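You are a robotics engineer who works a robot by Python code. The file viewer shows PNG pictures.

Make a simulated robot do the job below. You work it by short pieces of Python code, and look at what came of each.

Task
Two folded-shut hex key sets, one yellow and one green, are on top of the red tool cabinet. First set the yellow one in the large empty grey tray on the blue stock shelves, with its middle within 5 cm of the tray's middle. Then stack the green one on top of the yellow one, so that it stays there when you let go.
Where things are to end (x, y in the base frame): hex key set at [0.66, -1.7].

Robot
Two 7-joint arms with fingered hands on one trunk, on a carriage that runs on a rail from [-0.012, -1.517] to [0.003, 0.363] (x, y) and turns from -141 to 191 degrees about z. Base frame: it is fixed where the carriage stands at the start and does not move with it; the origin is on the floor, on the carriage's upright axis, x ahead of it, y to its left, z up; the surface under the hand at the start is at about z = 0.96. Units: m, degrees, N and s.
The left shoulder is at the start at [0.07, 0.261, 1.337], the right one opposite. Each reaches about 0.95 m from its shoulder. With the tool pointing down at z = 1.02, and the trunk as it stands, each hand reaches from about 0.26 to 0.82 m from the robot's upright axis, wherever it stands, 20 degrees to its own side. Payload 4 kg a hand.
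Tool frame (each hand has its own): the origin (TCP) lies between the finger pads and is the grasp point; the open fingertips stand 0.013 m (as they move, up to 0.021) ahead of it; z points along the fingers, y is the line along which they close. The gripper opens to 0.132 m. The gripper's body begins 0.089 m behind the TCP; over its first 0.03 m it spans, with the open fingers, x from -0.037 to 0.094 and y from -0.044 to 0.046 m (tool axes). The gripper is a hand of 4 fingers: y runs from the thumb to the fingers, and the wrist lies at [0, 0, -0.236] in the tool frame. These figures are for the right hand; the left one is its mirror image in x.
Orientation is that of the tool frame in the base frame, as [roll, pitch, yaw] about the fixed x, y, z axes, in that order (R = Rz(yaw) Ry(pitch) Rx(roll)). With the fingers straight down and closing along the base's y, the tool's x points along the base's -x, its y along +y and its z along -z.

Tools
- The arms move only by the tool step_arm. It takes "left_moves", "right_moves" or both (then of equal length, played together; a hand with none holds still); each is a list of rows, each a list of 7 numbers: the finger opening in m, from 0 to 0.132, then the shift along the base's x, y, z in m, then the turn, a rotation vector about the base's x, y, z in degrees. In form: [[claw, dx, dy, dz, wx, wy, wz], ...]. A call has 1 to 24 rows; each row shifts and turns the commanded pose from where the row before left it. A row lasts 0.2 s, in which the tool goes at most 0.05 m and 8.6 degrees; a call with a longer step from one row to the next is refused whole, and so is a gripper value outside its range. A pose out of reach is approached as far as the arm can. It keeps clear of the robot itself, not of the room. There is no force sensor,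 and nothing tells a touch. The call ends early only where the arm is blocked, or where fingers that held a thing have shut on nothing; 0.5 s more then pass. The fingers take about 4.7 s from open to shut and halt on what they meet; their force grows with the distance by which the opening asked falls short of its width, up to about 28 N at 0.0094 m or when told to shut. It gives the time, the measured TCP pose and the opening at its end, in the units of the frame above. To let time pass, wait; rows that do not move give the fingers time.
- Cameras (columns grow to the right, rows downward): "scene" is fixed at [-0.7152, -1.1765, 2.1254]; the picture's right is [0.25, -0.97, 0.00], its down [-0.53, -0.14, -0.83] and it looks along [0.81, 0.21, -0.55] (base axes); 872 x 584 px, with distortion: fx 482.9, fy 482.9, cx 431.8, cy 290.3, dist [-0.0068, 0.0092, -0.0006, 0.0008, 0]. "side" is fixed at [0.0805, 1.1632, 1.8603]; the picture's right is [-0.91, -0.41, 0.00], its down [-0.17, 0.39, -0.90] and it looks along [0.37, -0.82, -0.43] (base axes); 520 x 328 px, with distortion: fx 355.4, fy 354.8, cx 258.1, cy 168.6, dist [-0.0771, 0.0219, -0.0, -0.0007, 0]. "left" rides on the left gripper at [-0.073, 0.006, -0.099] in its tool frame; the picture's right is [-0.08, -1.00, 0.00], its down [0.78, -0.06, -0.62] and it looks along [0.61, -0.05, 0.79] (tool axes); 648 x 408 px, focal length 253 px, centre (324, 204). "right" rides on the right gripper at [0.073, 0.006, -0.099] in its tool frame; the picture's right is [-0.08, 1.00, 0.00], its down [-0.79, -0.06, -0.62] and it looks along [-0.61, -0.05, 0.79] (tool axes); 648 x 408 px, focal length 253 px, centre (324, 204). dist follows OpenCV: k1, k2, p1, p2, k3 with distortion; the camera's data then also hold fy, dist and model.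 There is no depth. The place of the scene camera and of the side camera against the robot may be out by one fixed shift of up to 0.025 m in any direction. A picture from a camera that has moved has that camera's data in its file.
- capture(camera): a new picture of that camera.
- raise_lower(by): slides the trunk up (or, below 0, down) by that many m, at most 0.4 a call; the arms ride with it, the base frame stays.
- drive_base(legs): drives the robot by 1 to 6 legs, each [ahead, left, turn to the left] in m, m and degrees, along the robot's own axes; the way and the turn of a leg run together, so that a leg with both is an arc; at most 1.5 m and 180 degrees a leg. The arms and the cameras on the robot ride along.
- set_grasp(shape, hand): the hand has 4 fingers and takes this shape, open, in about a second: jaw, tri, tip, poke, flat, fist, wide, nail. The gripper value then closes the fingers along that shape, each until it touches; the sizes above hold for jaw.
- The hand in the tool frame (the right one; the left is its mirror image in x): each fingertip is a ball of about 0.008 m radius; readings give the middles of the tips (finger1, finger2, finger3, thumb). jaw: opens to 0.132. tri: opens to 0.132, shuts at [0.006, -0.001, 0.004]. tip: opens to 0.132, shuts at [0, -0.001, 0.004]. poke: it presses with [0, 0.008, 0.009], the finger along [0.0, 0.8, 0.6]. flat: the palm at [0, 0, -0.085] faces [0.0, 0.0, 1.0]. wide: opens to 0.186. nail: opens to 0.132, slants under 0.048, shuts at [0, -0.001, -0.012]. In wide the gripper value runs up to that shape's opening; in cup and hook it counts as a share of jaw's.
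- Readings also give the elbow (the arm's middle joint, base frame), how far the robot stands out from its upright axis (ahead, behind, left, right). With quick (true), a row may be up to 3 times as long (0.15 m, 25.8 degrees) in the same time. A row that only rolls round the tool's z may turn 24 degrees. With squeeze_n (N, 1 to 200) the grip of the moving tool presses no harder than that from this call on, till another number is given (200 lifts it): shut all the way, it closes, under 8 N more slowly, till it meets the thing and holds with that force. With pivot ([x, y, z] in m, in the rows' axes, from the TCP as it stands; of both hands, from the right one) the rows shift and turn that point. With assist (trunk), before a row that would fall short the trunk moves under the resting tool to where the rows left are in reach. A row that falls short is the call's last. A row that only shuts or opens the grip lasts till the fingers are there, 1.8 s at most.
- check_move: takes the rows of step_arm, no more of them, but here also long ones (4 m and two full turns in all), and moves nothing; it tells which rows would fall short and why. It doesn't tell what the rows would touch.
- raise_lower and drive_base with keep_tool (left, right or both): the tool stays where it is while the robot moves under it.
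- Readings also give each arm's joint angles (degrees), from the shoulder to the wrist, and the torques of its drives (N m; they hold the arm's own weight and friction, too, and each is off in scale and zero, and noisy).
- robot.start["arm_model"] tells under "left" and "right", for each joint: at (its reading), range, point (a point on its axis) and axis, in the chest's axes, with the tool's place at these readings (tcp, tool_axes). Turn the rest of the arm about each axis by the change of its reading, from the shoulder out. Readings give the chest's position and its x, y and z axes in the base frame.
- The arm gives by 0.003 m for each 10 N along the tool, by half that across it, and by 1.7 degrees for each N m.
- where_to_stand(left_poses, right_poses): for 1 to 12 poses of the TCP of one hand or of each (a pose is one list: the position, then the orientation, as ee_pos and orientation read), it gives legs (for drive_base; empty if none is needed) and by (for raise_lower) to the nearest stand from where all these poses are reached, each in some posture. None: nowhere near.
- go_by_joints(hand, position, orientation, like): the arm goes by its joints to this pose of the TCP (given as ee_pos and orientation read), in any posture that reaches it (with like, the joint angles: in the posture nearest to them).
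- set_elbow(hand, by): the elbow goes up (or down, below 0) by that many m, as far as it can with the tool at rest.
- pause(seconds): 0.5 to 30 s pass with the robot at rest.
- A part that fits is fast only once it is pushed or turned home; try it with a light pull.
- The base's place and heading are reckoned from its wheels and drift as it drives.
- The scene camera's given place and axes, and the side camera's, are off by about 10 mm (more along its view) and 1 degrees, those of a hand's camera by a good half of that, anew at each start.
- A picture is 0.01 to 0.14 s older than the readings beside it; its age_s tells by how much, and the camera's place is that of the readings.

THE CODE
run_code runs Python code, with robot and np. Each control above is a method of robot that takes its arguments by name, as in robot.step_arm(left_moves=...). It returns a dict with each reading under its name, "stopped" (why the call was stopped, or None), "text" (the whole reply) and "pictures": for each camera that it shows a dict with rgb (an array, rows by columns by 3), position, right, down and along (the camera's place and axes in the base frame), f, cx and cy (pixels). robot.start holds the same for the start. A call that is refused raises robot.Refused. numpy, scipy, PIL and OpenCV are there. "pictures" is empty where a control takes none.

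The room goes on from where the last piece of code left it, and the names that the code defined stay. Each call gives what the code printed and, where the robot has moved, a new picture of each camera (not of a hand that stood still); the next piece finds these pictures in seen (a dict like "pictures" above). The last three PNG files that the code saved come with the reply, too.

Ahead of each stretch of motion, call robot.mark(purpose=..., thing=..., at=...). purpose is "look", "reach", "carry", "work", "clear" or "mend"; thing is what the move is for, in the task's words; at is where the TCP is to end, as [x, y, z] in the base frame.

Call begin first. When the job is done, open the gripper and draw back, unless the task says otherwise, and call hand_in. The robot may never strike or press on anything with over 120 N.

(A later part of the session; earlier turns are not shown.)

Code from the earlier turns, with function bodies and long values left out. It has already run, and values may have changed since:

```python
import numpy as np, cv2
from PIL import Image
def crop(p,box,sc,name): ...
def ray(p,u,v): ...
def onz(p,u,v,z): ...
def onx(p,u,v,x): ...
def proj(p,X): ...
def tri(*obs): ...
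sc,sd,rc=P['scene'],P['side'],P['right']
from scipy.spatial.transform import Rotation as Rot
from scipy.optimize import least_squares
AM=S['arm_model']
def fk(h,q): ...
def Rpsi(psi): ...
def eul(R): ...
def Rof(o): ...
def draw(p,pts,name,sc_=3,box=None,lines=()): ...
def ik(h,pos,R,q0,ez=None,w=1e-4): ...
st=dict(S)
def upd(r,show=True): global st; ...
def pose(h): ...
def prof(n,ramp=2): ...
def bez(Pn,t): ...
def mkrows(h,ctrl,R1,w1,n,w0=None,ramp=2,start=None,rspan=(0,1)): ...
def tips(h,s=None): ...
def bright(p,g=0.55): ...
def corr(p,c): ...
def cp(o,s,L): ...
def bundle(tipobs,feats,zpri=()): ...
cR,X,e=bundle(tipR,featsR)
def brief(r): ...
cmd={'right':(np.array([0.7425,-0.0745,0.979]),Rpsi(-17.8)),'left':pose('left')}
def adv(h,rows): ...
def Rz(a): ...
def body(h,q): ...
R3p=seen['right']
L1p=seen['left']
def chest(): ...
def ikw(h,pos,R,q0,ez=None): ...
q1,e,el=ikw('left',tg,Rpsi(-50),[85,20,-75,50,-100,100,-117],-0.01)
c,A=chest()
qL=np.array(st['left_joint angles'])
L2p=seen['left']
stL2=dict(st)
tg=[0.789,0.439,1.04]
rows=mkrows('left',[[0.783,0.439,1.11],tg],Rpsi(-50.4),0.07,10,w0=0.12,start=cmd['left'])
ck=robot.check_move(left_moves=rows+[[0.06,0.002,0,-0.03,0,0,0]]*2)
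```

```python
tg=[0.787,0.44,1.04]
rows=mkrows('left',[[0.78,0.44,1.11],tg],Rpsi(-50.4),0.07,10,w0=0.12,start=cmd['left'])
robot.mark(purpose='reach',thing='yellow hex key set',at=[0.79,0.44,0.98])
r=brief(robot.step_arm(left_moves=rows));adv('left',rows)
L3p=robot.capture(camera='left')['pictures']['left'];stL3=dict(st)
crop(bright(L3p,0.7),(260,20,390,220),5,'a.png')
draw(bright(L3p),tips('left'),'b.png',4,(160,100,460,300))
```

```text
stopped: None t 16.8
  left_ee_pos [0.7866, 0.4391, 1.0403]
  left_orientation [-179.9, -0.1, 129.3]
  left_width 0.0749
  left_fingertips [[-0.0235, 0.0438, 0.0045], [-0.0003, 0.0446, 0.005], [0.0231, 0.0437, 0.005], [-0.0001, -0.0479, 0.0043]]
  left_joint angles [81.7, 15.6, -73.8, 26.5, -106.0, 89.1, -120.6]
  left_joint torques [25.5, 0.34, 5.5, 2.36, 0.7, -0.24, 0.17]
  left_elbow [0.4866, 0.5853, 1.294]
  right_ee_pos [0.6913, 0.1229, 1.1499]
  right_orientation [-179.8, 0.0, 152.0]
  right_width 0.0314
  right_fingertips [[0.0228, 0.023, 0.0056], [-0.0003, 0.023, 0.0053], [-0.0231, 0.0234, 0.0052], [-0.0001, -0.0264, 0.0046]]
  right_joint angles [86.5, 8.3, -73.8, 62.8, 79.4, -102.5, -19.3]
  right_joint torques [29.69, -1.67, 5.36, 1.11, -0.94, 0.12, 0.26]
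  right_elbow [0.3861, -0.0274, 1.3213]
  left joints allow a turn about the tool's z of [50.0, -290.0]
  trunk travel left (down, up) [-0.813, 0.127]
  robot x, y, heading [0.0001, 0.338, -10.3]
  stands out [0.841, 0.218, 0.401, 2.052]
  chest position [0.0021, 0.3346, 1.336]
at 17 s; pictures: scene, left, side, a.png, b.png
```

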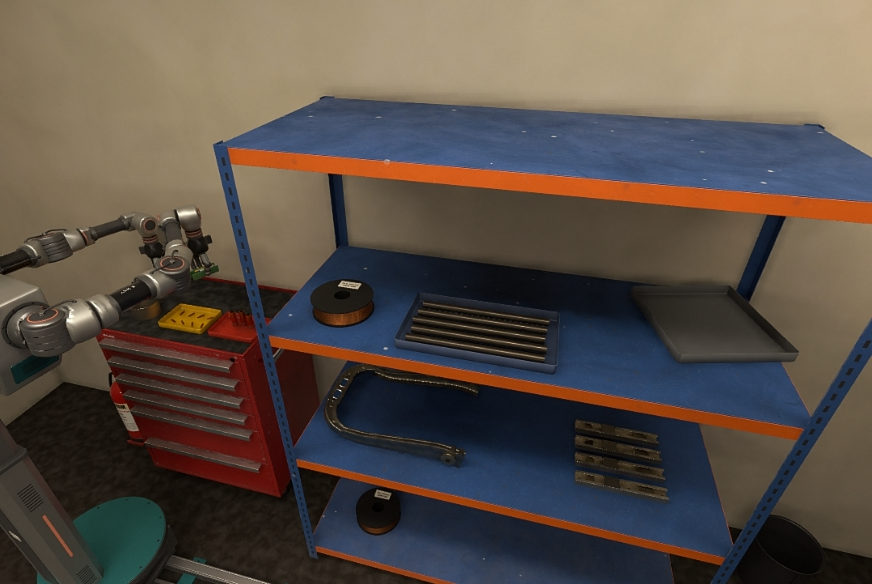

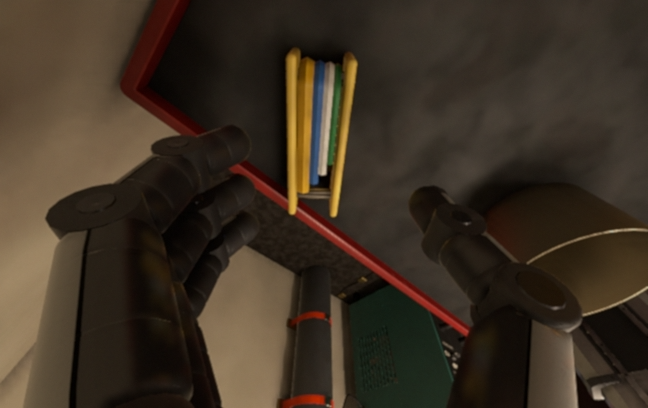

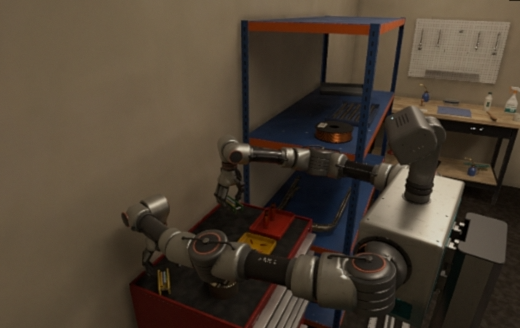

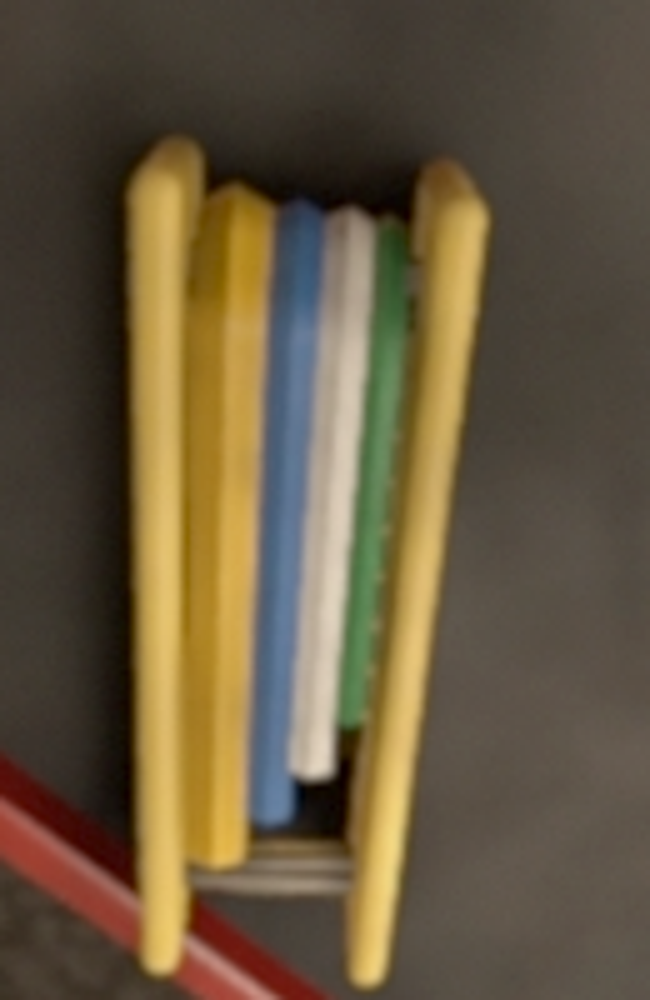

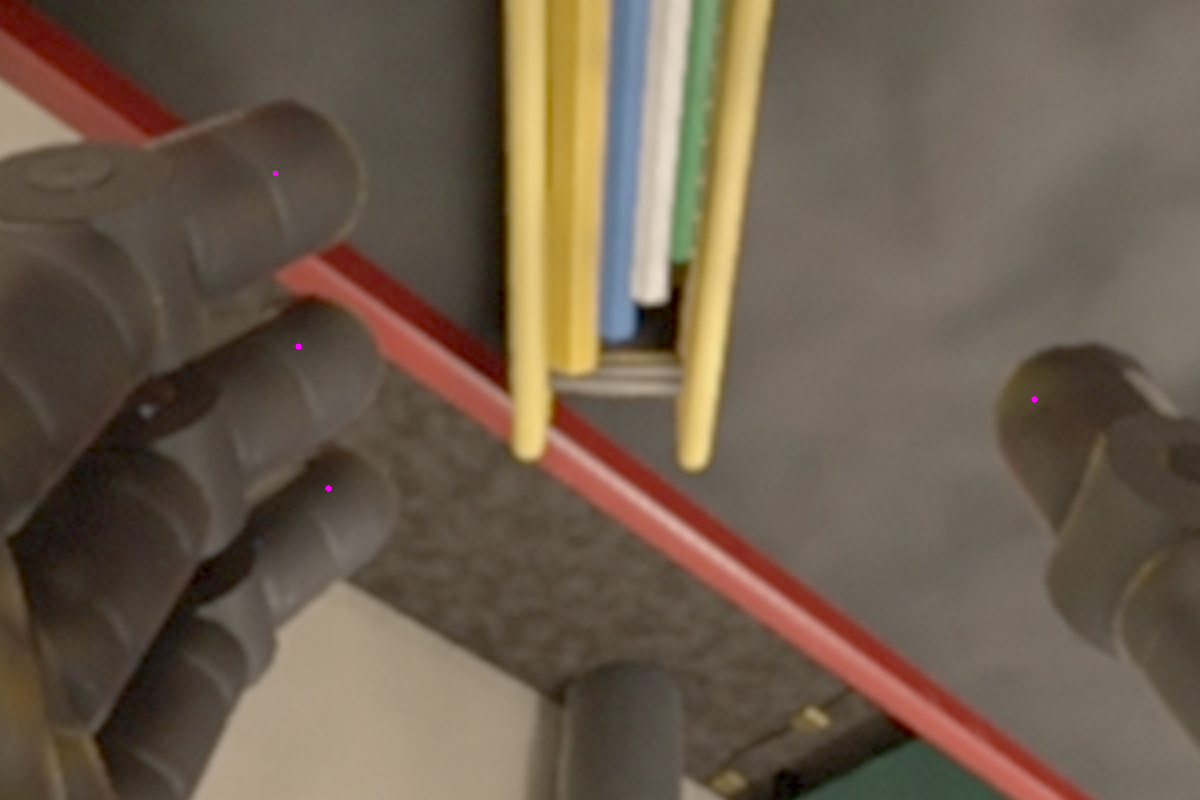

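```python
B2=np.vstack([cp((240,0),7,[(214,882),(433,902),(268,752),(322,697),(362,634),(397,573)]),[(146,21),(163,21.5)]])
B3=np.vstack([cp((260,20),5,[(160,970),(368,982),(218,865),(272,823),(315,778),(352,726)]),[(121.5,88),(139,89)]])
s3=dict(stL3);s3['left_fingertips']=[[-0.0235, 0.0418, 0.0045], [-0.0003, 0.0426, 0.005], [0.0231, 0.0417, 0.005], [-0.0001, -0.0459, 0.0043]]
tipL=[(L3p,tips('left',s3),cp((160,100),4,[(290,175),(320,357),(342,500),(1065,412)])),(L2p,tips('left',stL2),cp((100,90),3,[(170,150),(222,286),(260,398),(1148,355)]))]
cL,X,e=bundle(tipL,[[(L2p,a),(L3p,b)] for a,b in zip(B2,B3)])
print(cL[:3],np.degrees(cL[3:]),e);print(X)
T=cp((260,20),5,[(160,190),(458,212),(368,982),(160,970)])
for z in (0.98,0.985,0.99):
    G=np.array([onz(corr(L3p,cL),*uv,z) for uv in T]);d=-(G[2]+G[3]-G[0]-G[1])/2
    print(z,G.mean(0),np.linalg.norm(d),np.degrees(np.arctan2(d[1],d[0])),np.linalg.norm(G[0]-G[1]),np.linalg.norm(G[2]-G[3]))
```

```text
[-0.0016 -0.0003  0.0075] [ 0.6824 -0.1905 -0.2097] 0.7150527676711396
[[0.7708 0.4929 0.9892]
 [0.7468 0.4736 0.9886]
 [0.7763 0.474  0.9871]
 [0.7757 0.4633 0.9875]
 [0.7772 0.4531 0.9896]
 [0.7787 0.4447 0.9884]
 [0.899  0.5023 0.9692]
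 [0.8879 0.4907 0.9762]]
0.98 [0.7884 0.4478 0.98  ] 0.10729895622748863 -50.18555342868284 0.03160231133187443 0.03274349039601569
0.985 [0.7899 0.4459 0.985 ] 0.10378590513788653 -50.18555342868289 0.030567627135851098 0.03167144311189095
0.99 [0.7915 0.444  0.99  ] 0.10027285404828451 -50.185553428682844 0.029532942939827642 0.030599395827766225
at 17 s; pictures: none, as the robot has not moved
```

```python
tg=[0.7905,0.447,0.980]
rows=mkrows('left',[[0.7905,0.447,1.025],tg],Rpsi(-50.0),0.05,6,w0=0.064,start=cmd['left'])
ck=robot.check_move(left_moves=rows);print(ck['text'])
if 'every row' in ck['text']:
    robot.mark(purpose='reach',thing='yellow hex key set',at=tg)
    r=brief(robot.step_arm(left_moves=rows+[[0,0,0,0,0,0,0]],squeeze_n=15));adv('left',rows)
```

```text
every row is in reach
left fingertips at the last pose, as now bent (base frame): [[0.839, 0.458, 0.975], [0.824, 0.475, 0.975], [0.809, 0.493, 0.975], [0.754, 0.417, 0.976]]
stopped: None t 19.8
  left_ee_pos [0.7909, 0.4473, 0.98]
  left_orientation [-179.8, -0.1, 129.9]
  left_width 0.0318
  left_fingertips [[-0.0231, 0.0239, 0.0048], [0.001, 0.0242, 0.0056], [0.0227, 0.0245, 0.0046], [-0.0004, -0.0251, 0.0033]]
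  left_joint angles [77.9, 12.6, -73.9, 18.2, -106.4, 83.0, -125.0]
  left_joint torques [25.92, -0.33, 4.56, 2.59, 0.77, -0.25, 0.06]
  left_elbow [0.4835, 0.5653, 1.2654]
  right_ee_pos [0.6912, 0.123, 1.1501]
  right_orientation [-179.8, 0.0, 152.0]
  right_width 0.0314
  right_fingertips [[0.0228, 0.023, 0.0056], [-0.0003, 0.023, 0.0053], [-0.0231, 0.0234, 0.0052], [0.0007, -0.0248, 0.0036]]
  right_joint angles [86.5, 8.3, -73.8, 62.8, 79.4, -102.5, -19.3]
  right_joint torques [29.8, -1.9, 5.24, 1.09, -0.94, 0.14, 0.24]
  right_elbow [0.3861, -0.0274, 1.3213]
  left joints allow a turn about the tool's z of [40.0, -290.0]
  trunk travel left (down, up) [-0.813, 0.127]
  robot x, y, heading [0.0001, 0.338, -10.3]
  stands out [0.844, 0.218, 0.392, 2.052]
  chest position [0.002, 0.3348, 1.336]
at 20 s; pictures: scene, left, side
```

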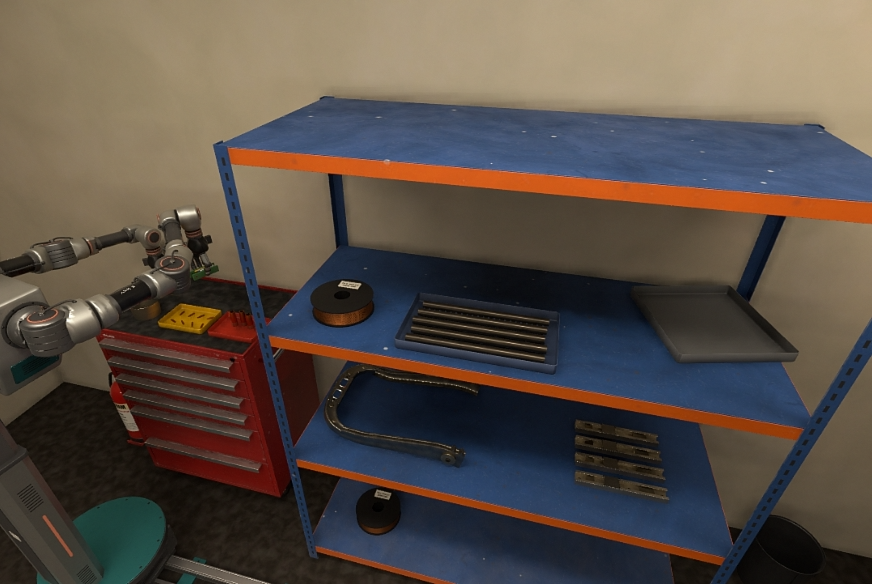

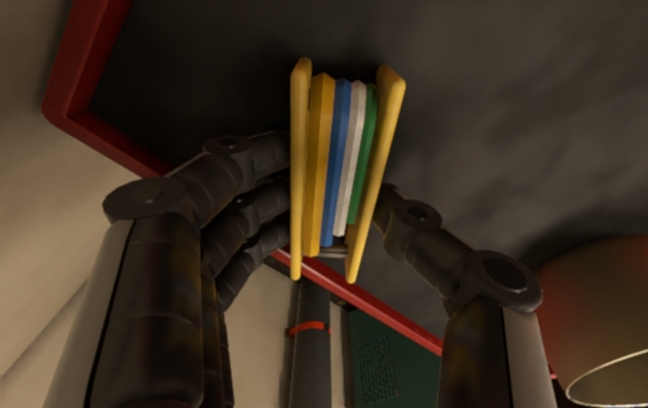

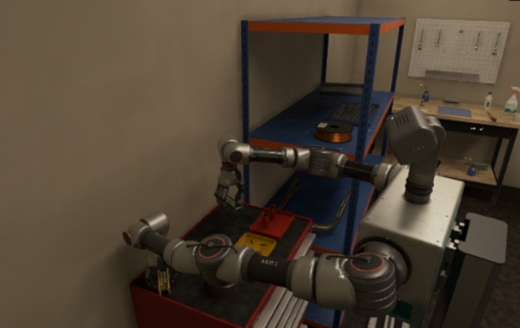

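```python
L4p=seen['left'];stY=dict(st);sc2=seen['scene'];sd2=seen['side']
def mosaic(items,name,half=15,s=10,cols=4,g=0.7):
    tiles=[]
    for p,u,v in items:
        im=Image.fromarray(bright(p,g)['rgb']).crop((u-half,v-half,u+half,v+half)).resize((2*half*s,2*half*s),Image.BICUBIC)
        a=np.array(im);a[0]=255;a[:,0]=255;tiles.append(a)
    while len(tiles)%cols: tiles.append(np.zeros_like(tiles[0]))
    Image.fromarray(np.vstack([np.hstack(tiles[i:i+cols]) for i in range(0,len(tiles),cols)])).save(name)
its=[(sc,171,272),(sc2,100,335),(sc2,243,356),(sc2,205,270),(sc,222,148),(sc,325,99),(sc,818,127),(sc,270,338),(sc,800,432),(sc,340,246),(sc,297,461),(sc,724,559)]
mosaic(its,'a.png')
```

```text
at 20 s; pictures: a.png
```

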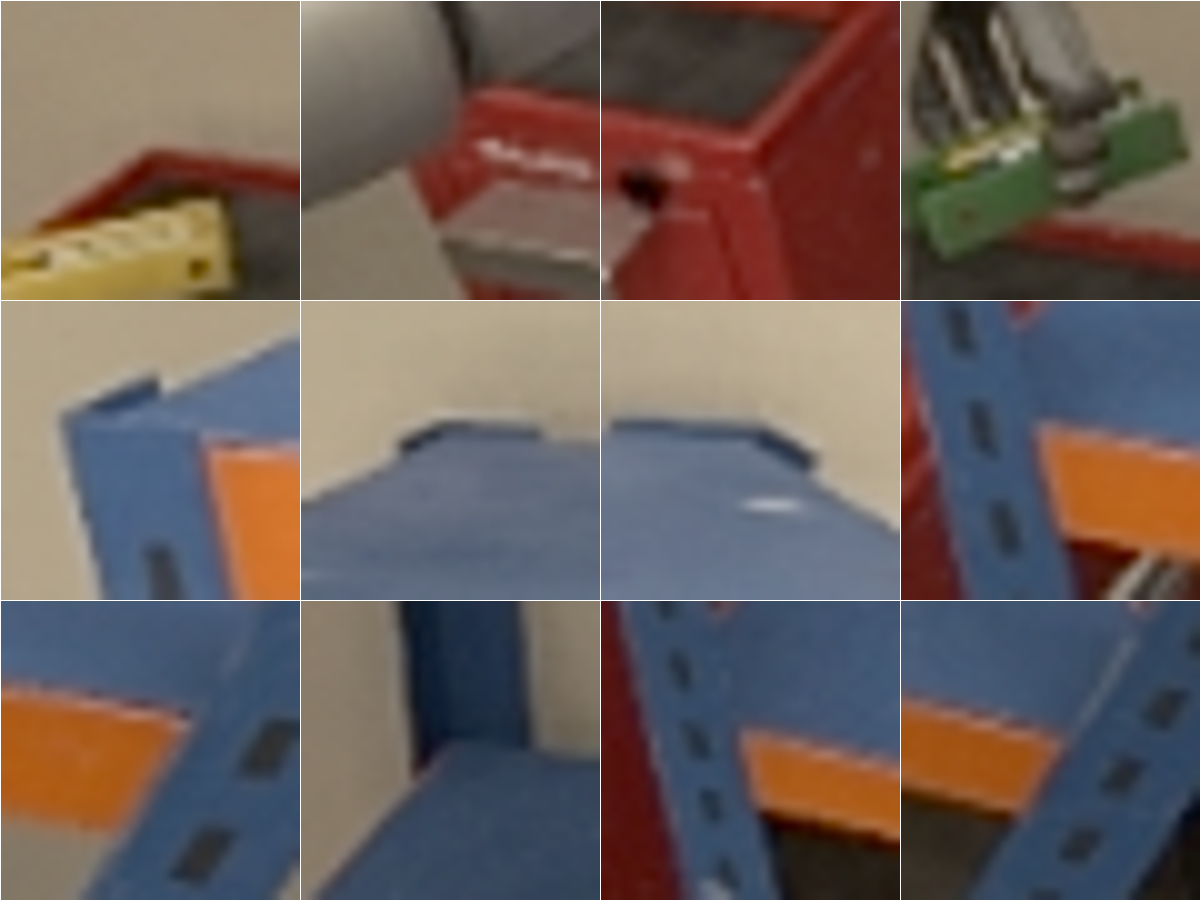

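```python
pr,Rr=pose('right')
known=[((171.2,272.0),[0.899,0.502,0.969]),((242.8,356.2),[0.424,-0.171,0.969]),((205.65,273.0),pr+Rr@[0.002,-0.0175,0.008]),
 ((140+412/16,265+330/16),np.array([0.790,0.446,0.971])+0.0175*np.array([-0.768,-0.64,0]))]
trayuv=cp((600,240),4,[(130,187),(517,183),(795,448),(320,457),(318,491),(778,485)])
def shelfpts(x):
    x0,y0,yaw,D,Ln,pw,z1,z2,z3=x[6:15];W=lambda a,b,z:Rz(yaw)@[a,b,0]+[x0,y0,z]
    return [((213.2,144.5),W(0,0,z1+0.005)),((227.3,147.5),W(0,-pw,z1)),((324.6,97.4),W(D,-0.003,z1)),((818.6,125.9),W(D,-Ln+0.003,z1)),((268.8,335.3),W(0,-pw,z2)),((804.2,429.2),W(0,-Ln+pw,z2)),((339.8,244.8),W(D,-0.003,z2)),((296,459.1),W(0,-pw,z3)),((725.2,558.2),W(0,-Ln+pw,z3))]
def traypts(x):
    cx,cy,a,sx,sy,h=x[15:21];z2=x[13]
    return [Rz(a)@[i*sx/2,j*sy/2,0]+[cx,cy,z2+k*h] for i,j,k in [(1,1,1),(1,-1,1),(-1,-1,1),(-1,1,1),(-1,1,0),(-1,-1,0)]]
def f(x,wt):
    p=corr(sc,x[:6]);r=[*(x[:3]/0.018),*(x[3:6]/np.radians(1))]
    for uv,X in known: r+=list((proj(p,X)[0]+0.5-uv)/1.0)
    for uv,X in shelfpts(x): r+=list((proj(p,X)[0]+0.5-uv)/0.6)
    for uv,X in zip(trayuv,traypts(x)): r+=list((proj(p,X)[0]+0.5-uv)/1.0)
    r+=[(x[15]-0.66)/wt,(x[16]+1.7)/wt,(x[8]+0.46)/0.3]
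    return r
for wt in (1,0.004):
    s=least_squares(f,[0]*6+[0.27,-0.39,0,0.6,1.5,0.04,1.78,1.21,0.63,0.66,-1.7,15,0.33,0.33,0.03],args=(wt,),x_scale=0.01)
    print(np.sqrt(np.mean(s.fun**2)),s.x[:3],np.degrees(s.x[3:6]));print('shelf',s.x[6:15]);print('tray',s.x[15:])
cS=s.x[:6];fit=s.x
```

```text
0.5472630958183482 [-0.0133  0.0071 -0.0126] [0.9744 0.7459 0.0775]
shelf [ 0.4254 -0.2628 -0.5493  0.7075  1.7303  0.0419  1.7446  1.0932  0.4387]
tray [ 0.8702 -1.7939 15.5364  0.409   0.385   0.0351]
0.5671010430347868 [-0.0164  0.0061 -0.0015] [0.9574 0.6925 0.0567]
shelf [ 0.2747 -0.3801 -0.5034  0.6099  1.4934  0.0361  1.791   1.2289  0.6637]
tray [ 0.6596 -1.7011 15.5944  0.3531  0.3322  0.0303]
at 20 s; pictures: none, as the robot has not moved
```

```python
np.set_printoptions(precision=3)
def Wc(v): c,A=chest();return A@np.array(v)+c
def Rc(psi): c,A=chest();return Rpsi(psi+np.degrees(np.arctan2(A[1,0],A[0,0])))
boxes={'postL':([0.272,-0.42,0],[0.315,-0.378,1.8]),'postR':([0.26,-1.875,0],[0.303,-1.835,1.8]),'s2':([0.262,-1.875,1.187],[0.885,-0.378,1.23]),'top':([0.262,-1.875,1.75],[0.885,-0.378,1.795]),'wall':([0.89,-3,0],[1,2,3])}
def clear(h,q,c,A):
    b=body(h,q);W=lambda v:A@v+c;sh=np.array(AM[h]['point'][1])
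    sp=[(b['el'],0.075,'el'),(b['wr'],0.06,'wr'),(b['ring'],0.035,'ring'),(b['cam'],0.03,'cam'),(b['tcp']+[0,0,0.04],0.065,'hand'),((sh+b['el'])/2,0.05,'up'),(sh*.25+b['el']*.75,0.055,'up'),((b['wr']+b['el'])/2,0.06,'fore'),(sh,0.08,'sh')]
    return min((float(np.linalg.norm(W(p)-np.clip(W(p),*bx))-r),n,k) for p,r,n in sp for k,bx in boxes.items())
def sim(h,rows,every=3,start=None,q=None,cA=None):
    c,A=cA or chest();p,R=start or cmd[h];q=np.array(st[h+'_joint angles']) if q is None else q
    for i,w in enumerate(rows):
        p=p+w[1:4];R=Rot.from_rotvec(w[4:7],degrees=True).as_matrix()@R
        q,e,el=ik(h,A.T@(p-c),A.T@R,q,w=1e-3)
        if i%every==every-1 or i==len(rows)-1: print(i,p,np.round(q),round(e,3),A@el+c,clear(h,q,c,A))
    return q
cmd['right']=(pose('right')[0],Rpsi(-28))
rowsL=mkrows('left',[[0.7905,0.447,1.22],Wc([0.62,0.30,-0.14]),Wc([0.42,0.58,-0.13]),Wc([0.04,0.68,-0.13])],Rc(-15),0,28,start=cmd['left'],rspan=(0.1,1))
rowsR=mkrows('right',[Wc([0.45,-0.16,-0.15]),Wc([0.36,-0.52,-0.15]),Wc([0.08,-0.66,-0.15])],Rc(-25),0,28,start=cmd['right'])
sim('left',rowsL);sim('right',rowsR)
def merge(rows): return [[rows[i][0]]+(np.array(rows[i][1:])+np.array(rows[i+1][1:])).tolist() for i in range(0,len(rows),2)]
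print(robot.check_move(left_moves=merge(rowsL),right_moves=merge(rowsR))['text'])
print(np.linalg.norm(np.array(rowsL)[:,1:4],axis=1).max())
```

```text
2 [0.785 0.451 1.054] [  82.   18.  -74.   30. -105.   90. -119.] 0.0 [0.488 0.601 1.296] (0.014842661374760674, 'cam', 'wall')
5 [0.741 0.49  1.146] [  87.   31.  -72.   52. -102.  101. -107.] 0.0 [0.476 0.683 1.327] (0.05373910299113652, 'ring', 'wall')
8 [0.67  0.567 1.184] [ 87.  47. -70.  74. -97. 106. -98.] 0.0 [0.432 0.781 1.331] (0.11461322285226808, 'ring', 'wall')
11 [0.596 0.65  1.197] [ 85.  64. -67.  90. -92. 108. -95.] 0.0 [0.361 0.862 1.331] (0.18842949836148695, 'ring', 'wall')
14 [0.519 0.732 1.202] [ 83.  81. -66. 102. -87. 107. -97.] 0.0 [0.266 0.922 1.339] (0.2666271839501655, 'cam', 'wall')
17 [0.438 0.809 1.204] [  83.   99.  -67.  109.  -84.  105. -104.] 0.0 [0.151 0.951 1.352] (0.34430540733281934, 'cam', 'wall')
20 [0.352 0.881 1.205] [  85.  117.  -70.  111.  -82.  104. -116.] 0.0 [0.037 0.944 1.358] (0.42767315104523673, 'cam', 'wall')
23 [0.26  0.944 1.206] [  88.  133.  -72.  109.  -83.  105. -131.] 0.0 [-0.058  0.909  1.352] (0.5174962521124262, 'cam', 'wall')
26 [0.172 0.992 1.206] [  90.  144.  -73.  104.  -86.  107. -144.] 0.0 [-0.12   0.868  1.346] (0.6028408941183172, 'cam', 'wall')
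27 [0.161 0.997 1.206] [  90.  145.  -73.  104.  -86.  107. -146.] 0.0 [-0.127  0.863  1.345] (0.6138552038227263, 'cam', 'wall')
2 [0.626 0.111 1.158] [  84.   19.  -71.   86.   83. -106.   -7.] 0.0 [ 0.363 -0.092  1.306] (0.19894899858819654, 'hand', 'wall')
5 [0.534 0.072 1.168] [  81.   33.  -67.  110.   89. -109.    4.] 0.0 [ 0.314 -0.169  1.297] (0.13396288079971613, 'el', 'postL')
8 [0.451 0.017 1.175] [  79.   48.  -63.  126.   95. -109.    8.] 0.0 [ 0.245 -0.235  1.299] (0.07079703407564077, 'el', 'postL')
11 [ 0.374 -0.047  1.18 ] [  78.   64.  -59.  138.  102. -107.    5.] 0.0 [ 0.15  -0.286  1.312] (0.0778830769250335, 'el', 'postL')
14 [ 0.299 -0.114  1.183] [  88.   84.  -68.  144.  106. -102.   -7.] 0.002 [ 0.027 -0.308  1.345] (0.13763514794962078, 'fore', 'postL')
17 [ 0.223 -0.18   1.185] [  9. 147. -23. 144. 129. -45. -47.] 0.003 [-0.032 -0.141  1.643] (0.13441748746722448, 'hand', 's2')
20 [ 0.144 -0.241  1.186] [ 24. 147. -44. 143. 123. -50. -60.] 0.0 [-0.116 -0.134  1.619] (0.11634912933612904, 'hand', 's2')
23 [ 0.058 -0.292  1.186] [ 44. 147. -61. 138. 116. -63. -71.] 0.0 [-0.207 -0.123  1.561] (0.15671416612801253, 'hand', 's2')
26 [-0.025 -0.326  1.186] [ 73. 147. -72. 132. 106. -87. -78.] 0.0 [-0.292 -0.109  1.43 ] (0.22648409875484604, 'hand', 's2')
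27 [-0.035 -0.329  1.186] [ 78. 147. -73. 132. 105. -91. -79.] 0.0 [-0.299 -0.108  1.406] (0.23642753827130808, 'hand', 's2')
right hand would fall short: row 8, 9, 10, 11 (row 8: joint 4 at its end (1 is at the shoulder); short by 0.045 m and 0.0 degrees; another posture of the arm reaches the last pose; with assist the robot looks for a place from which the rows are in reach)
left fingertips at the last pose, as now bent (base frame): [[0.192, 1.009, 1.201], [0.171, 1.019, 1.201], [0.151, 1.029, 1.201], [0.151, 0.975, 1.203]]
right fingertips at the last pose, as now bent (base frame): [[-0.041, -0.296, 1.181], [-0.022, -0.31, 1.181], [-0.003, -0.323, 1.181], [-0.05, -0.349, 1.182]]
0.037361003192313516
at 20 s; pictures: scene, side
```

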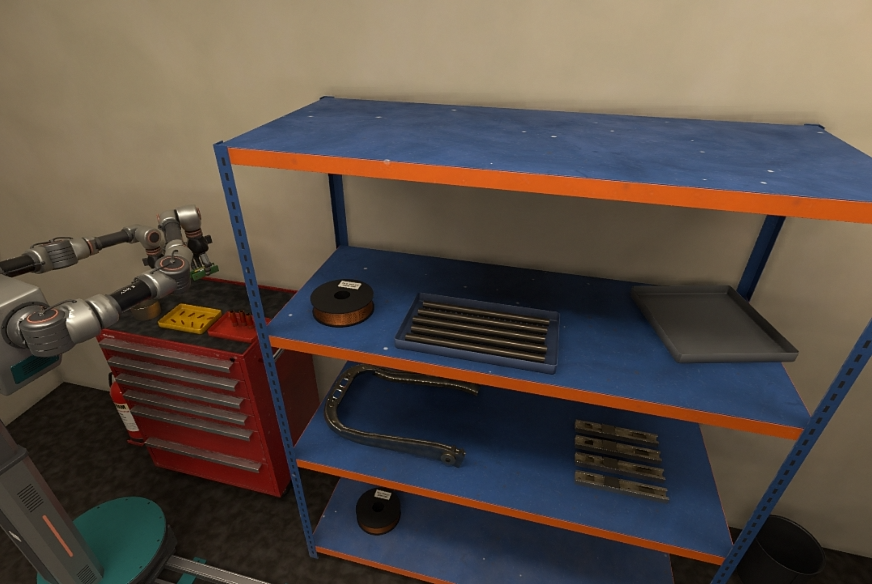

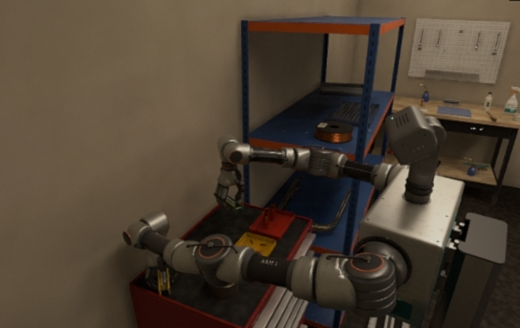

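```python
rowsL=mkrows('left',[[0.7885,0.447,1.22],Wc([0.62,0.30,-0.14]),Wc([0.42,0.58,-0.13]),Wc([0.08,0.67,-0.13])],Rc(5),0,26,start=cmd['left'],rspan=(0.15,1),ramp=3)
rowsR=mkrows('right',[Wc([0.50,-0.19,-0.16]),Wc([0.42,-0.56,-0.15]),Wc([0.11,-0.675,-0.14])],Rc(-25),0,26,start=cmd['right'],ramp=3)
sim('left',rowsL);sim('right',rowsR,2)
print(robot.check_move(left_moves=merge(rowsL),right_moves=merge(rowsR))['text'])
print(np.linalg.norm(np.array(rowsL)[:,1:4],axis=1).max())
```

```text
2 [0.786 0.449 1.04 ] [  82.   17.  -74.   28. -106.   89. -120.] 0.0 [0.488 0.594 1.291] (0.013154218619747776, 'cam', 'wall')
5 [0.743 0.488 1.144] [  87.   30.  -73.   51. -102.  101. -108.] 0.0 [0.477 0.679 1.326] (0.05214887525547565, 'ring', 'wall')
8 [0.667 0.571 1.185] [ 87.  48. -70.  75. -97. 107. -95.] 0.0 [0.429 0.785 1.331] (0.11766497213373564, 'ring', 'wall')
11 [0.587 0.662 1.198] [ 85.  66. -67.  92. -92. 108. -88.] 0.0 [0.351 0.871 1.332] (0.19460106960529114, 'cam', 'wall')
14 [0.505 0.751 1.202] [ 83.  85. -66. 103. -87. 107. -88.] 0.0 [0.244 0.931 1.341] (0.2713822418579923, 'cam', 'wall')
17 [0.417 0.835 1.204] [ 84. 105. -68. 109. -83. 104. -94.] 0.0 [0.119 0.953 1.355] (0.3548864122703508, 'cam', 'wall')
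20 [0.321 0.909 1.205] [  86.  123.  -71.  110.  -83.  104. -105.] 0.0 [0.001 0.934 1.358] (0.4472418641224647, 'cam', 'wall')
23 [0.226 0.967 1.206] [  89.  137.  -73.  107.  -84.  105. -116.] 0.0 [-0.085  0.894  1.351] (0.5407377618098986, 'cam', 'wall')
25 [0.199 0.98  1.206] [  89.  141.  -73.  106.  -85.  106. -119.] 0.0 [-0.104  0.881  1.349] (0.5677138264215458, 'cam', 'wall')
1 [0.665 0.114 1.153] [  85.   14.  -73.   73.   81. -104.  -14.] 0.0 [ 0.377 -0.058  1.314] (0.16023174168401694, 'hand', 'wall')
3 [0.606 0.086 1.159] [  83.   24.  -70.   92.   84. -107.   -6.] 0.0 [ 0.348 -0.121  1.303] (0.18432849264991902, 'el', 'postL')
5 [0.546 0.043 1.165] [  81.   35.  -68.  107.   88. -109.   -1.] 0.0 [ 0.305 -0.179  1.298] (0.1235011377559709, 'el', 'postL')
7 [ 0.489 -0.005  1.17 ] [  79.   46.  -65.  118.   92. -109.    0.] 0.0 [ 0.252 -0.23   1.299] (0.0748332712519492, 'el', 'postL')
9 [ 0.436 -0.057  1.175] [  78.   58.  -62.  127.   96. -108.   -2.] 0.0 [ 0.187 -0.27   1.305] (0.0623227560778694, 'el', 'postL')
11 [ 0.382 -0.109  1.179] [  77.   71.  -59.  132.   99. -106.   -7.] 0.0 [ 0.112 -0.298  1.317] (0.1042226280375703, 'el', 'postL')
13 [ 0.328 -0.161  1.182] [  76.   84.  -58.  136.  102. -103.  -15.] 0.0 [ 0.029 -0.308  1.335] (0.11097013015044346, 'fore', 'postL')
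15 [ 0.272 -0.21   1.185] [  76.   97.  -59.  137.  104. -100.  -26.] 0.0 [-0.053 -0.3    1.356] (0.10319958129588597, 'hand', 'postL')
17 [ 0.213 -0.255  1.188] [ 77. 109. -62. 137. 105. -98. -37.] 0.0 [-0.127 -0.275  1.372] (0.06781353470825613, 'hand', 's2')
19 [ 0.149 -0.293  1.191] [ 79. 120. -65. 135. 105. -97. -49.] 0.0 [-0.187 -0.239  1.379] (0.07602271023174972, 'hand', 's2')
21 [ 0.081 -0.324  1.193] [ 81. 129. -68. 132. 104. -97. -61.] 0.0 [-0.235 -0.199  1.38 ] (0.12359710837261959, 'hand', 's2')
23 [ 0.019 -0.343  1.195] [ 83. 137. -70. 129. 103. -98. -71.] 0.0 [-0.269 -0.163  1.377] (0.1806587926206216, 'hand', 's2')
25 [-0.009 -0.349  1.196] [ 84. 140. -71. 128. 103. -99. -75.] 0.0 [-0.281 -0.147  1.374] (0.20713703451546217, 'hand', 's2')
every row is in reach
left fingertips at the last pose, as now bent (base frame): [[0.224, 1.002, 1.201], [0.201, 1.004, 1.201], [0.178, 1.006, 1.201], [0.196, 0.955, 1.203]]
right fingertips at the last pose, as now bent (base frame): [[-0.014, -0.316, 1.191], [0.004, -0.329, 1.191], [0.023, -0.343, 1.191], [-0.023, -0.369, 1.192]]
0.04049478663141483
at 20 s; pictures: scene, side
```

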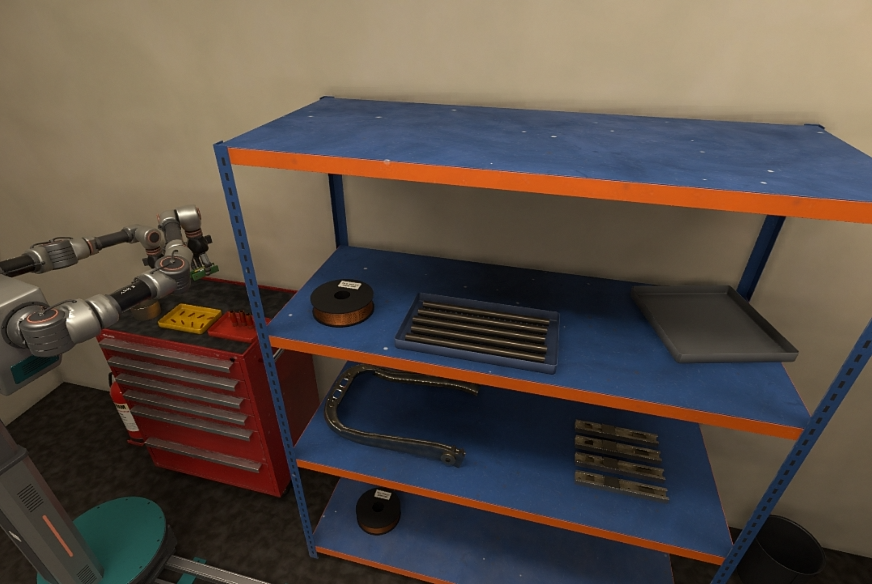

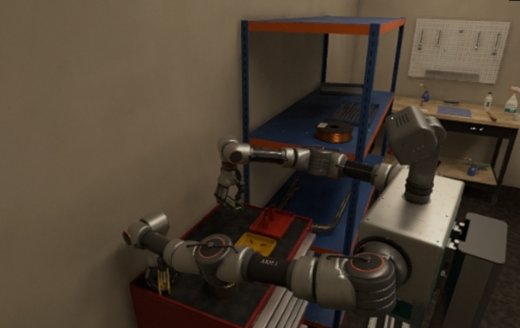

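```python
rowsL=mkrows('left',[[0.7885,0.447,1.22],Wc([0.62,0.30,-0.14]),Wc([0.42,0.58,-0.13]),Wc([0.08,0.67,-0.13])],Rc(5),0,24,start=cmd['left'],rspan=(0.15,1),ramp=3)
rowsR=mkrows('right',[Wc([0.50,-0.19,-0.16]),Wc([0.42,-0.56,-0.15]),Wc([0.11,-0.675,-0.14])],Rc(-25),0,24,start=cmd['right'],ramp=3)
ck=robot.check_move(left_moves=rowsL,right_moves=rowsR);print(ck['text'])
if 'every row' in ck['text']:
    robot.mark(purpose='carry',thing='yellow and green hex key sets',at=Wc([0.08,0.67,-0.13]).round(3).tolist())
    r=brief(robot.step_arm(left_moves=rowsL,right_moves=rowsR));adv('left',rowsL);adv('right',rowsR)
```

```text
every row is in reach
left fingertips at the last pose, as now bent (base frame): [[0.224, 1.002, 1.201], [0.201, 1.004, 1.201], [0.178, 1.006, 1.201], [0.196, 0.955, 1.203]]
right fingertips at the last pose, as now bent (base frame): [[-0.014, -0.316, 1.191], [0.005, -0.329, 1.191], [0.023, -0.343, 1.191], [-0.023, -0.369, 1.192]]
stopped: None t 25.1
  left_ee_pos [0.2001, 0.9794, 1.2049]
  left_orientation [-180.0, -0.1, 174.6]
  left_width 0.0315
  left_fingertips [[-0.0231, 0.0239, 0.0048], [0.001, 0.0242, 0.0056], [0.0227, 0.0245, 0.0046], [-0.0004, -0.0251, 0.0033]]
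  left_joint angles [81.6, 143.1, -73.8, 106.0, -80.5, 98.9, -120.5]
  left_joint torques [-9.16, 0.94, 10.66, -1.45, 0.78, -0.29, 0.14]
  left_elbow [-0.109, 0.8731, 1.385]
  right_ee_pos [-0.0076, -0.3478, 1.1962]
  right_orientation [-179.6, -0.1, 145.0]
  right_width 0.0314
  right_fingertips [[0.0228, 0.023, 0.0056], [-0.0003, 0.023, 0.0053], [-0.0231, 0.0234, 0.0052], [0.0007, -0.0248, 0.0036]]
  right_joint angles [84.6, 139.9, -71.1, 128.5, 102.7, -99.5, -74.9]
  right_joint torques [-5.28, -0.38, 6.75, -1.86, -1.05, 0.01, 0.28]
  right_elbow [-0.2809, -0.1507, 1.3713]
  left joints allow a turn about the tool's z of [50.0, -290.0]
  right joints allow a turn about the tool's z of [250.0, -100.0]
  trunk travel left (down, up) [-0.813, 0.127]
  robot x, y, heading [0.0001, 0.338, -10.3]
  stands out [0.467, 0.277, 0.772, 2.052]
  chest position [0.0018, 0.3349, 1.3361]
at 25 s; pictures: scene, right, left, side
```

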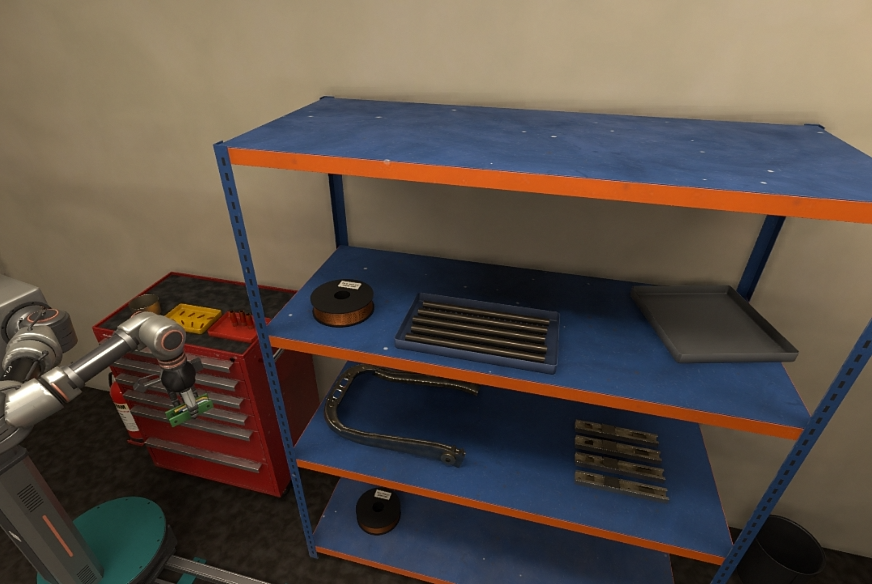

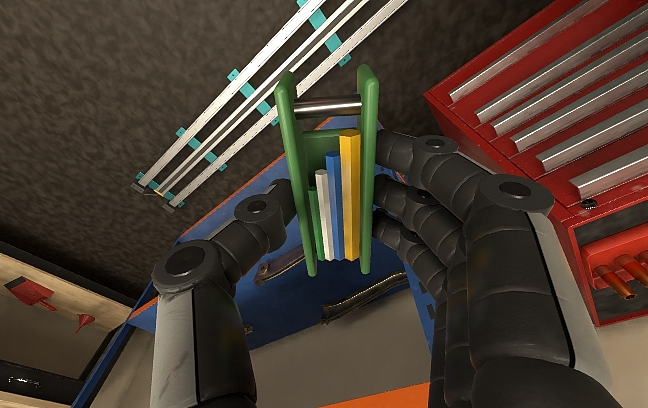

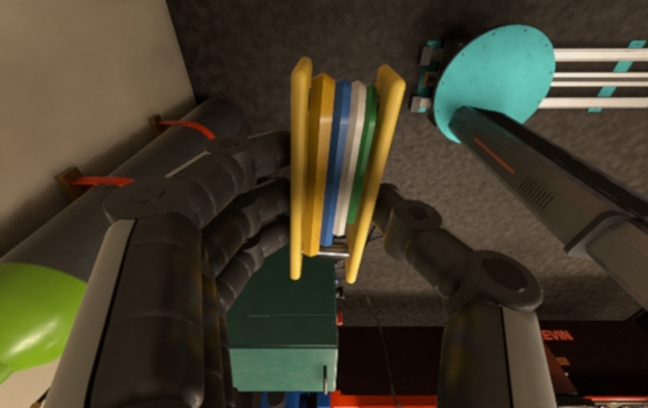

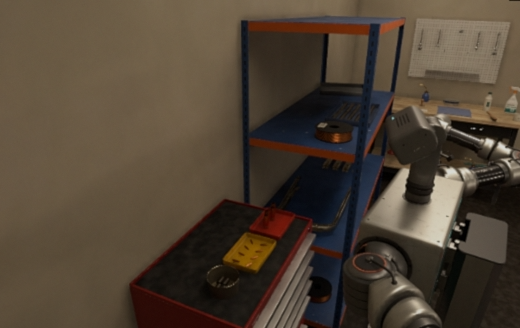

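```python
sc3=seen['scene'];st3=dict(st)
worst=[]
for y,hd in zip(np.interp(np.linspace(0,3,61),[0,1,2,3],[0.335,-0.3,-1.15,-1.5]),np.interp(np.linspace(0,3,61),[0,1,2,3],[-10.2,-0.2,-0.2,-22.2])):
    for h in('left','right'): worst.append((clear(h,st[h+'_joint angles'],np.array([0.008*y,y,1.456]),Rz(hd)),h,round(y,2)))
print(sorted(worst)[:3])
if min(worst)[0][0]>0.04:
    robot.mark(purpose='carry',thing='yellow hex key set',at=[0.66,-1.7,1.255])
    r=upd(robot.raise_lower(by=0.12),False);print(r['stopped'],r['chest position'])
    if r['stopped'] is None:
        r=brief(robot.drive_base(legs=[[0.0526,-0.633,10],[-0.004,-0.85,0],[0.0654,-0.346,-22]]))
```

```text
[((0.06957803174837912, 'hand', 's2'), 'left', np.float64(-1.5)), ((0.06957803174837912, 'hand', 's2'), 'left', np.float64(-1.48)), ((0.06957803174837912, 'hand', 's2'), 'left', np.float64(-1.46))]
None [0.0022, 0.3333, 1.4541]
stopped: None t 37.3
  left_ee_pos [0.3121, -0.9127, 1.3249]
  left_orientation [179.9, -0.2, 162.8]
  left_width 0.0316
  left_fingertips [[-0.0226, 0.0233, 0.0052], [0.0, 0.0227, 0.0046], [0.0229, 0.0223, 0.0052], [-0.0004, -0.0251, 0.0033]]
  left_joint angles [81.7, 143.0, -73.6, 106.0, -80.5, 99.2, -120.4]
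  left_joint torques [-8.88, 1.43, 10.95, -0.51, 0.71, -0.17, 0.08]
  left_elbow [-0.011, -0.9546, 1.5048]
  right_ee_pos [-0.161, -2.1695, 1.3149]
  right_orientation [-179.8, -0.2, 133.2]
  right_width 0.0314
  right_fingertips [[0.0228, 0.023, 0.0056], [-0.0003, 0.023, 0.0053], [-0.023, 0.0243, 0.0044], [0.0007, -0.0248, 0.0036]]
  right_joint angles [85.3, 139.6, -71.1, 128.4, 102.6, -100.3, -74.7]
  right_joint torques [-5.02, -0.45, 6.6, -2.3, -0.88, 0.0, 0.23]
  right_elbow [-0.3889, -1.9199, 1.4861]
  trunk travel left (down, up) [-0.932, 0.008]
  robot x, y, heading [-0.0116, -1.5035, -21.9]
  stands out [0.218, 0.875, 1.975, 0.74]
  chest position [-0.0119, -1.5036, 1.4552]
at 37 s; pictures: scene, right, left, side
```

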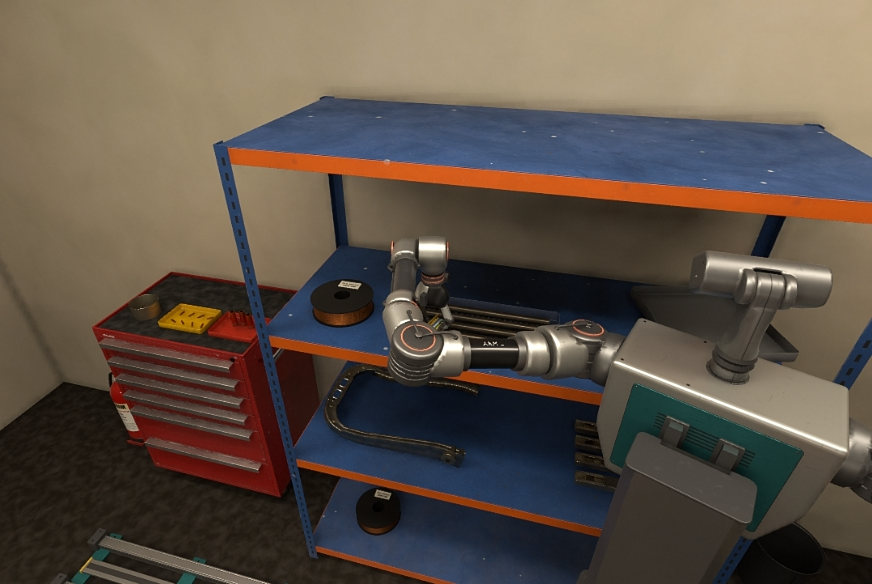

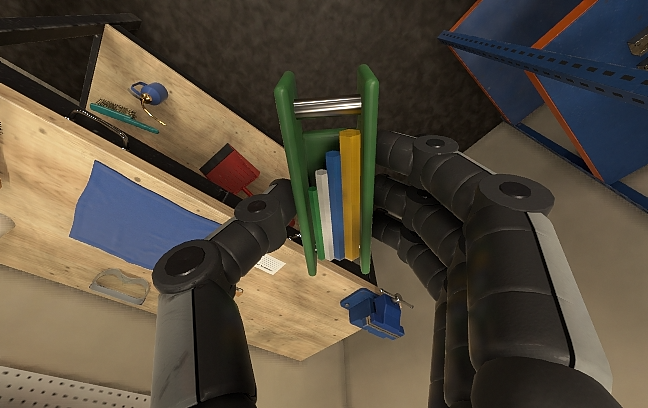

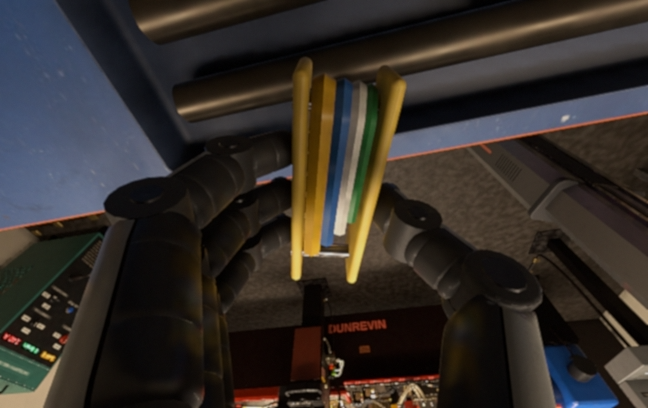

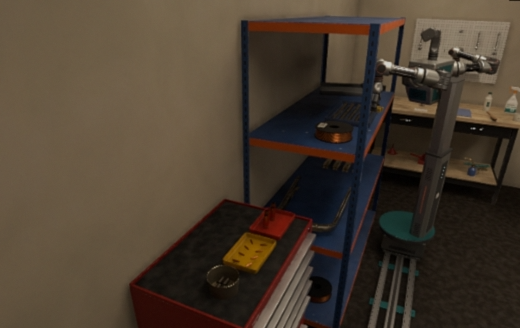

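```python
L5p=seen['left'];sc4=seen['scene'];st4=dict(st)
for z in (1.22,1.229,1.24): print(z,[onz(corr(L5p,cL),u,v,z) for u,v in [(2,230),(400,158),(646,112.5),(565,119)]],onz(corr(sc,cS),385.5,348,z))
c,A=chest();b=body('left',st['left_joint angles'])
pts=[A@b[k]+c for k in('tcp','wr','ring','el')]+[A@np.array(AM['left']['point'][1])+c]
draw(corr(sc4,cS),pts,'a.png',4,(350,210,650,410),[np.array(pts)])
cmd['left']=(pose('left')[0],Rpsi(-17));cmd['right']=(pose('right')[0],Rpsi(-46.8))
rowsL=mkrows('left',[[0.52,-1.06,1.35],[0.62,-1.40,1.35],[0.648,-1.655,1.335]],Rpsi(15.6),0,22,start=cmd['left'],ramp=3)
sim('left',rowsL);print(robot.check_move(left_moves=rowsL)['text']);print(np.linalg.norm(np.array(rowsL)[:,1:4],axis=1).max())
```

```text
1.22 [array([ 0.271, -0.541,  1.22 ]), array([ 0.266, -0.968,  1.22 ]), array([ 0.265, -1.154,  1.22 ]), array([ 0.273, -1.095,  1.22 ])] [ 0.314 -0.772  1.22 ]
1.229 [array([ 0.276, -0.559,  1.229]), array([ 0.271, -0.966,  1.229]), array([ 0.27 , -1.143,  1.229]), array([ 0.278, -1.087,  1.229])] [ 0.303 -0.776  1.229]
1.24 [array([ 0.282, -0.58 ,  1.24 ]), array([ 0.278, -0.964,  1.24 ]), array([ 0.277, -1.131,  1.24 ]), array([ 0.284, -1.078,  1.24 ])] [ 0.291 -0.781  1.24 ]
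2 [ 0.363 -0.954  1.331] [  79.  135.  -71.  108.  -79.   98. -107.] 0.0 [ 0.036 -0.937  1.513] (0.0757974316542735, 'hand', 's2')
5 [ 0.448 -1.055  1.339] [ 73. 118. -61. 111. -77.  99. -81.] 0.0 [ 0.151 -0.919  1.515] (0.08417665564295967, 'hand', 's2')
8 [ 0.514 -1.169  1.344] [ 71.  94. -52. 110. -82. 108. -55.] 0.0 [ 0.295 -0.943  1.475] (0.08874587482647417, 'hand', 's2')
11 [ 0.565 -1.291  1.345] [ 77.  70. -53. 104. -88. 115. -34.] 0.0 [ 0.419 -1.028  1.441] (0.09022945787670705, 'hand', 's2')
14 [ 0.604 -1.417  1.344] [ 84.  50. -60.  92. -93. 115. -22.] 0.0 [ 0.492 -1.136  1.443] (0.0890449739159, 'hand', 's2')
17 [ 0.632 -1.546  1.34 ] [ 87.  31. -64.  74. -99. 113. -16.] 0.0 [ 0.523 -1.257  1.454] (0.08528793734862411, 'hand', 's2')
20 [ 0.647 -1.644  1.336] [  90.   16.  -66.   56. -104.  109.  -15.] 0.0 [ 0.518 -1.355  1.469] (0.08062030255308222, 'hand', 's2')
21 [ 0.648 -1.655  1.335] [  91.   14.  -67.   54. -104.  109.  -15.] 0.0 [ 0.516 -1.367  1.471] (0.07998937198700057, 'hand', 's2')
every row is in reach
left fingertips at the last pose, as now bent (base frame): [[0.664, -1.625, 1.33], [0.642, -1.631, 1.33], [0.62, -1.637, 1.33], [0.655, -1.678, 1.332]]
0.044058117405319425
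at 37 s; pictures: scene, side, a.png
```

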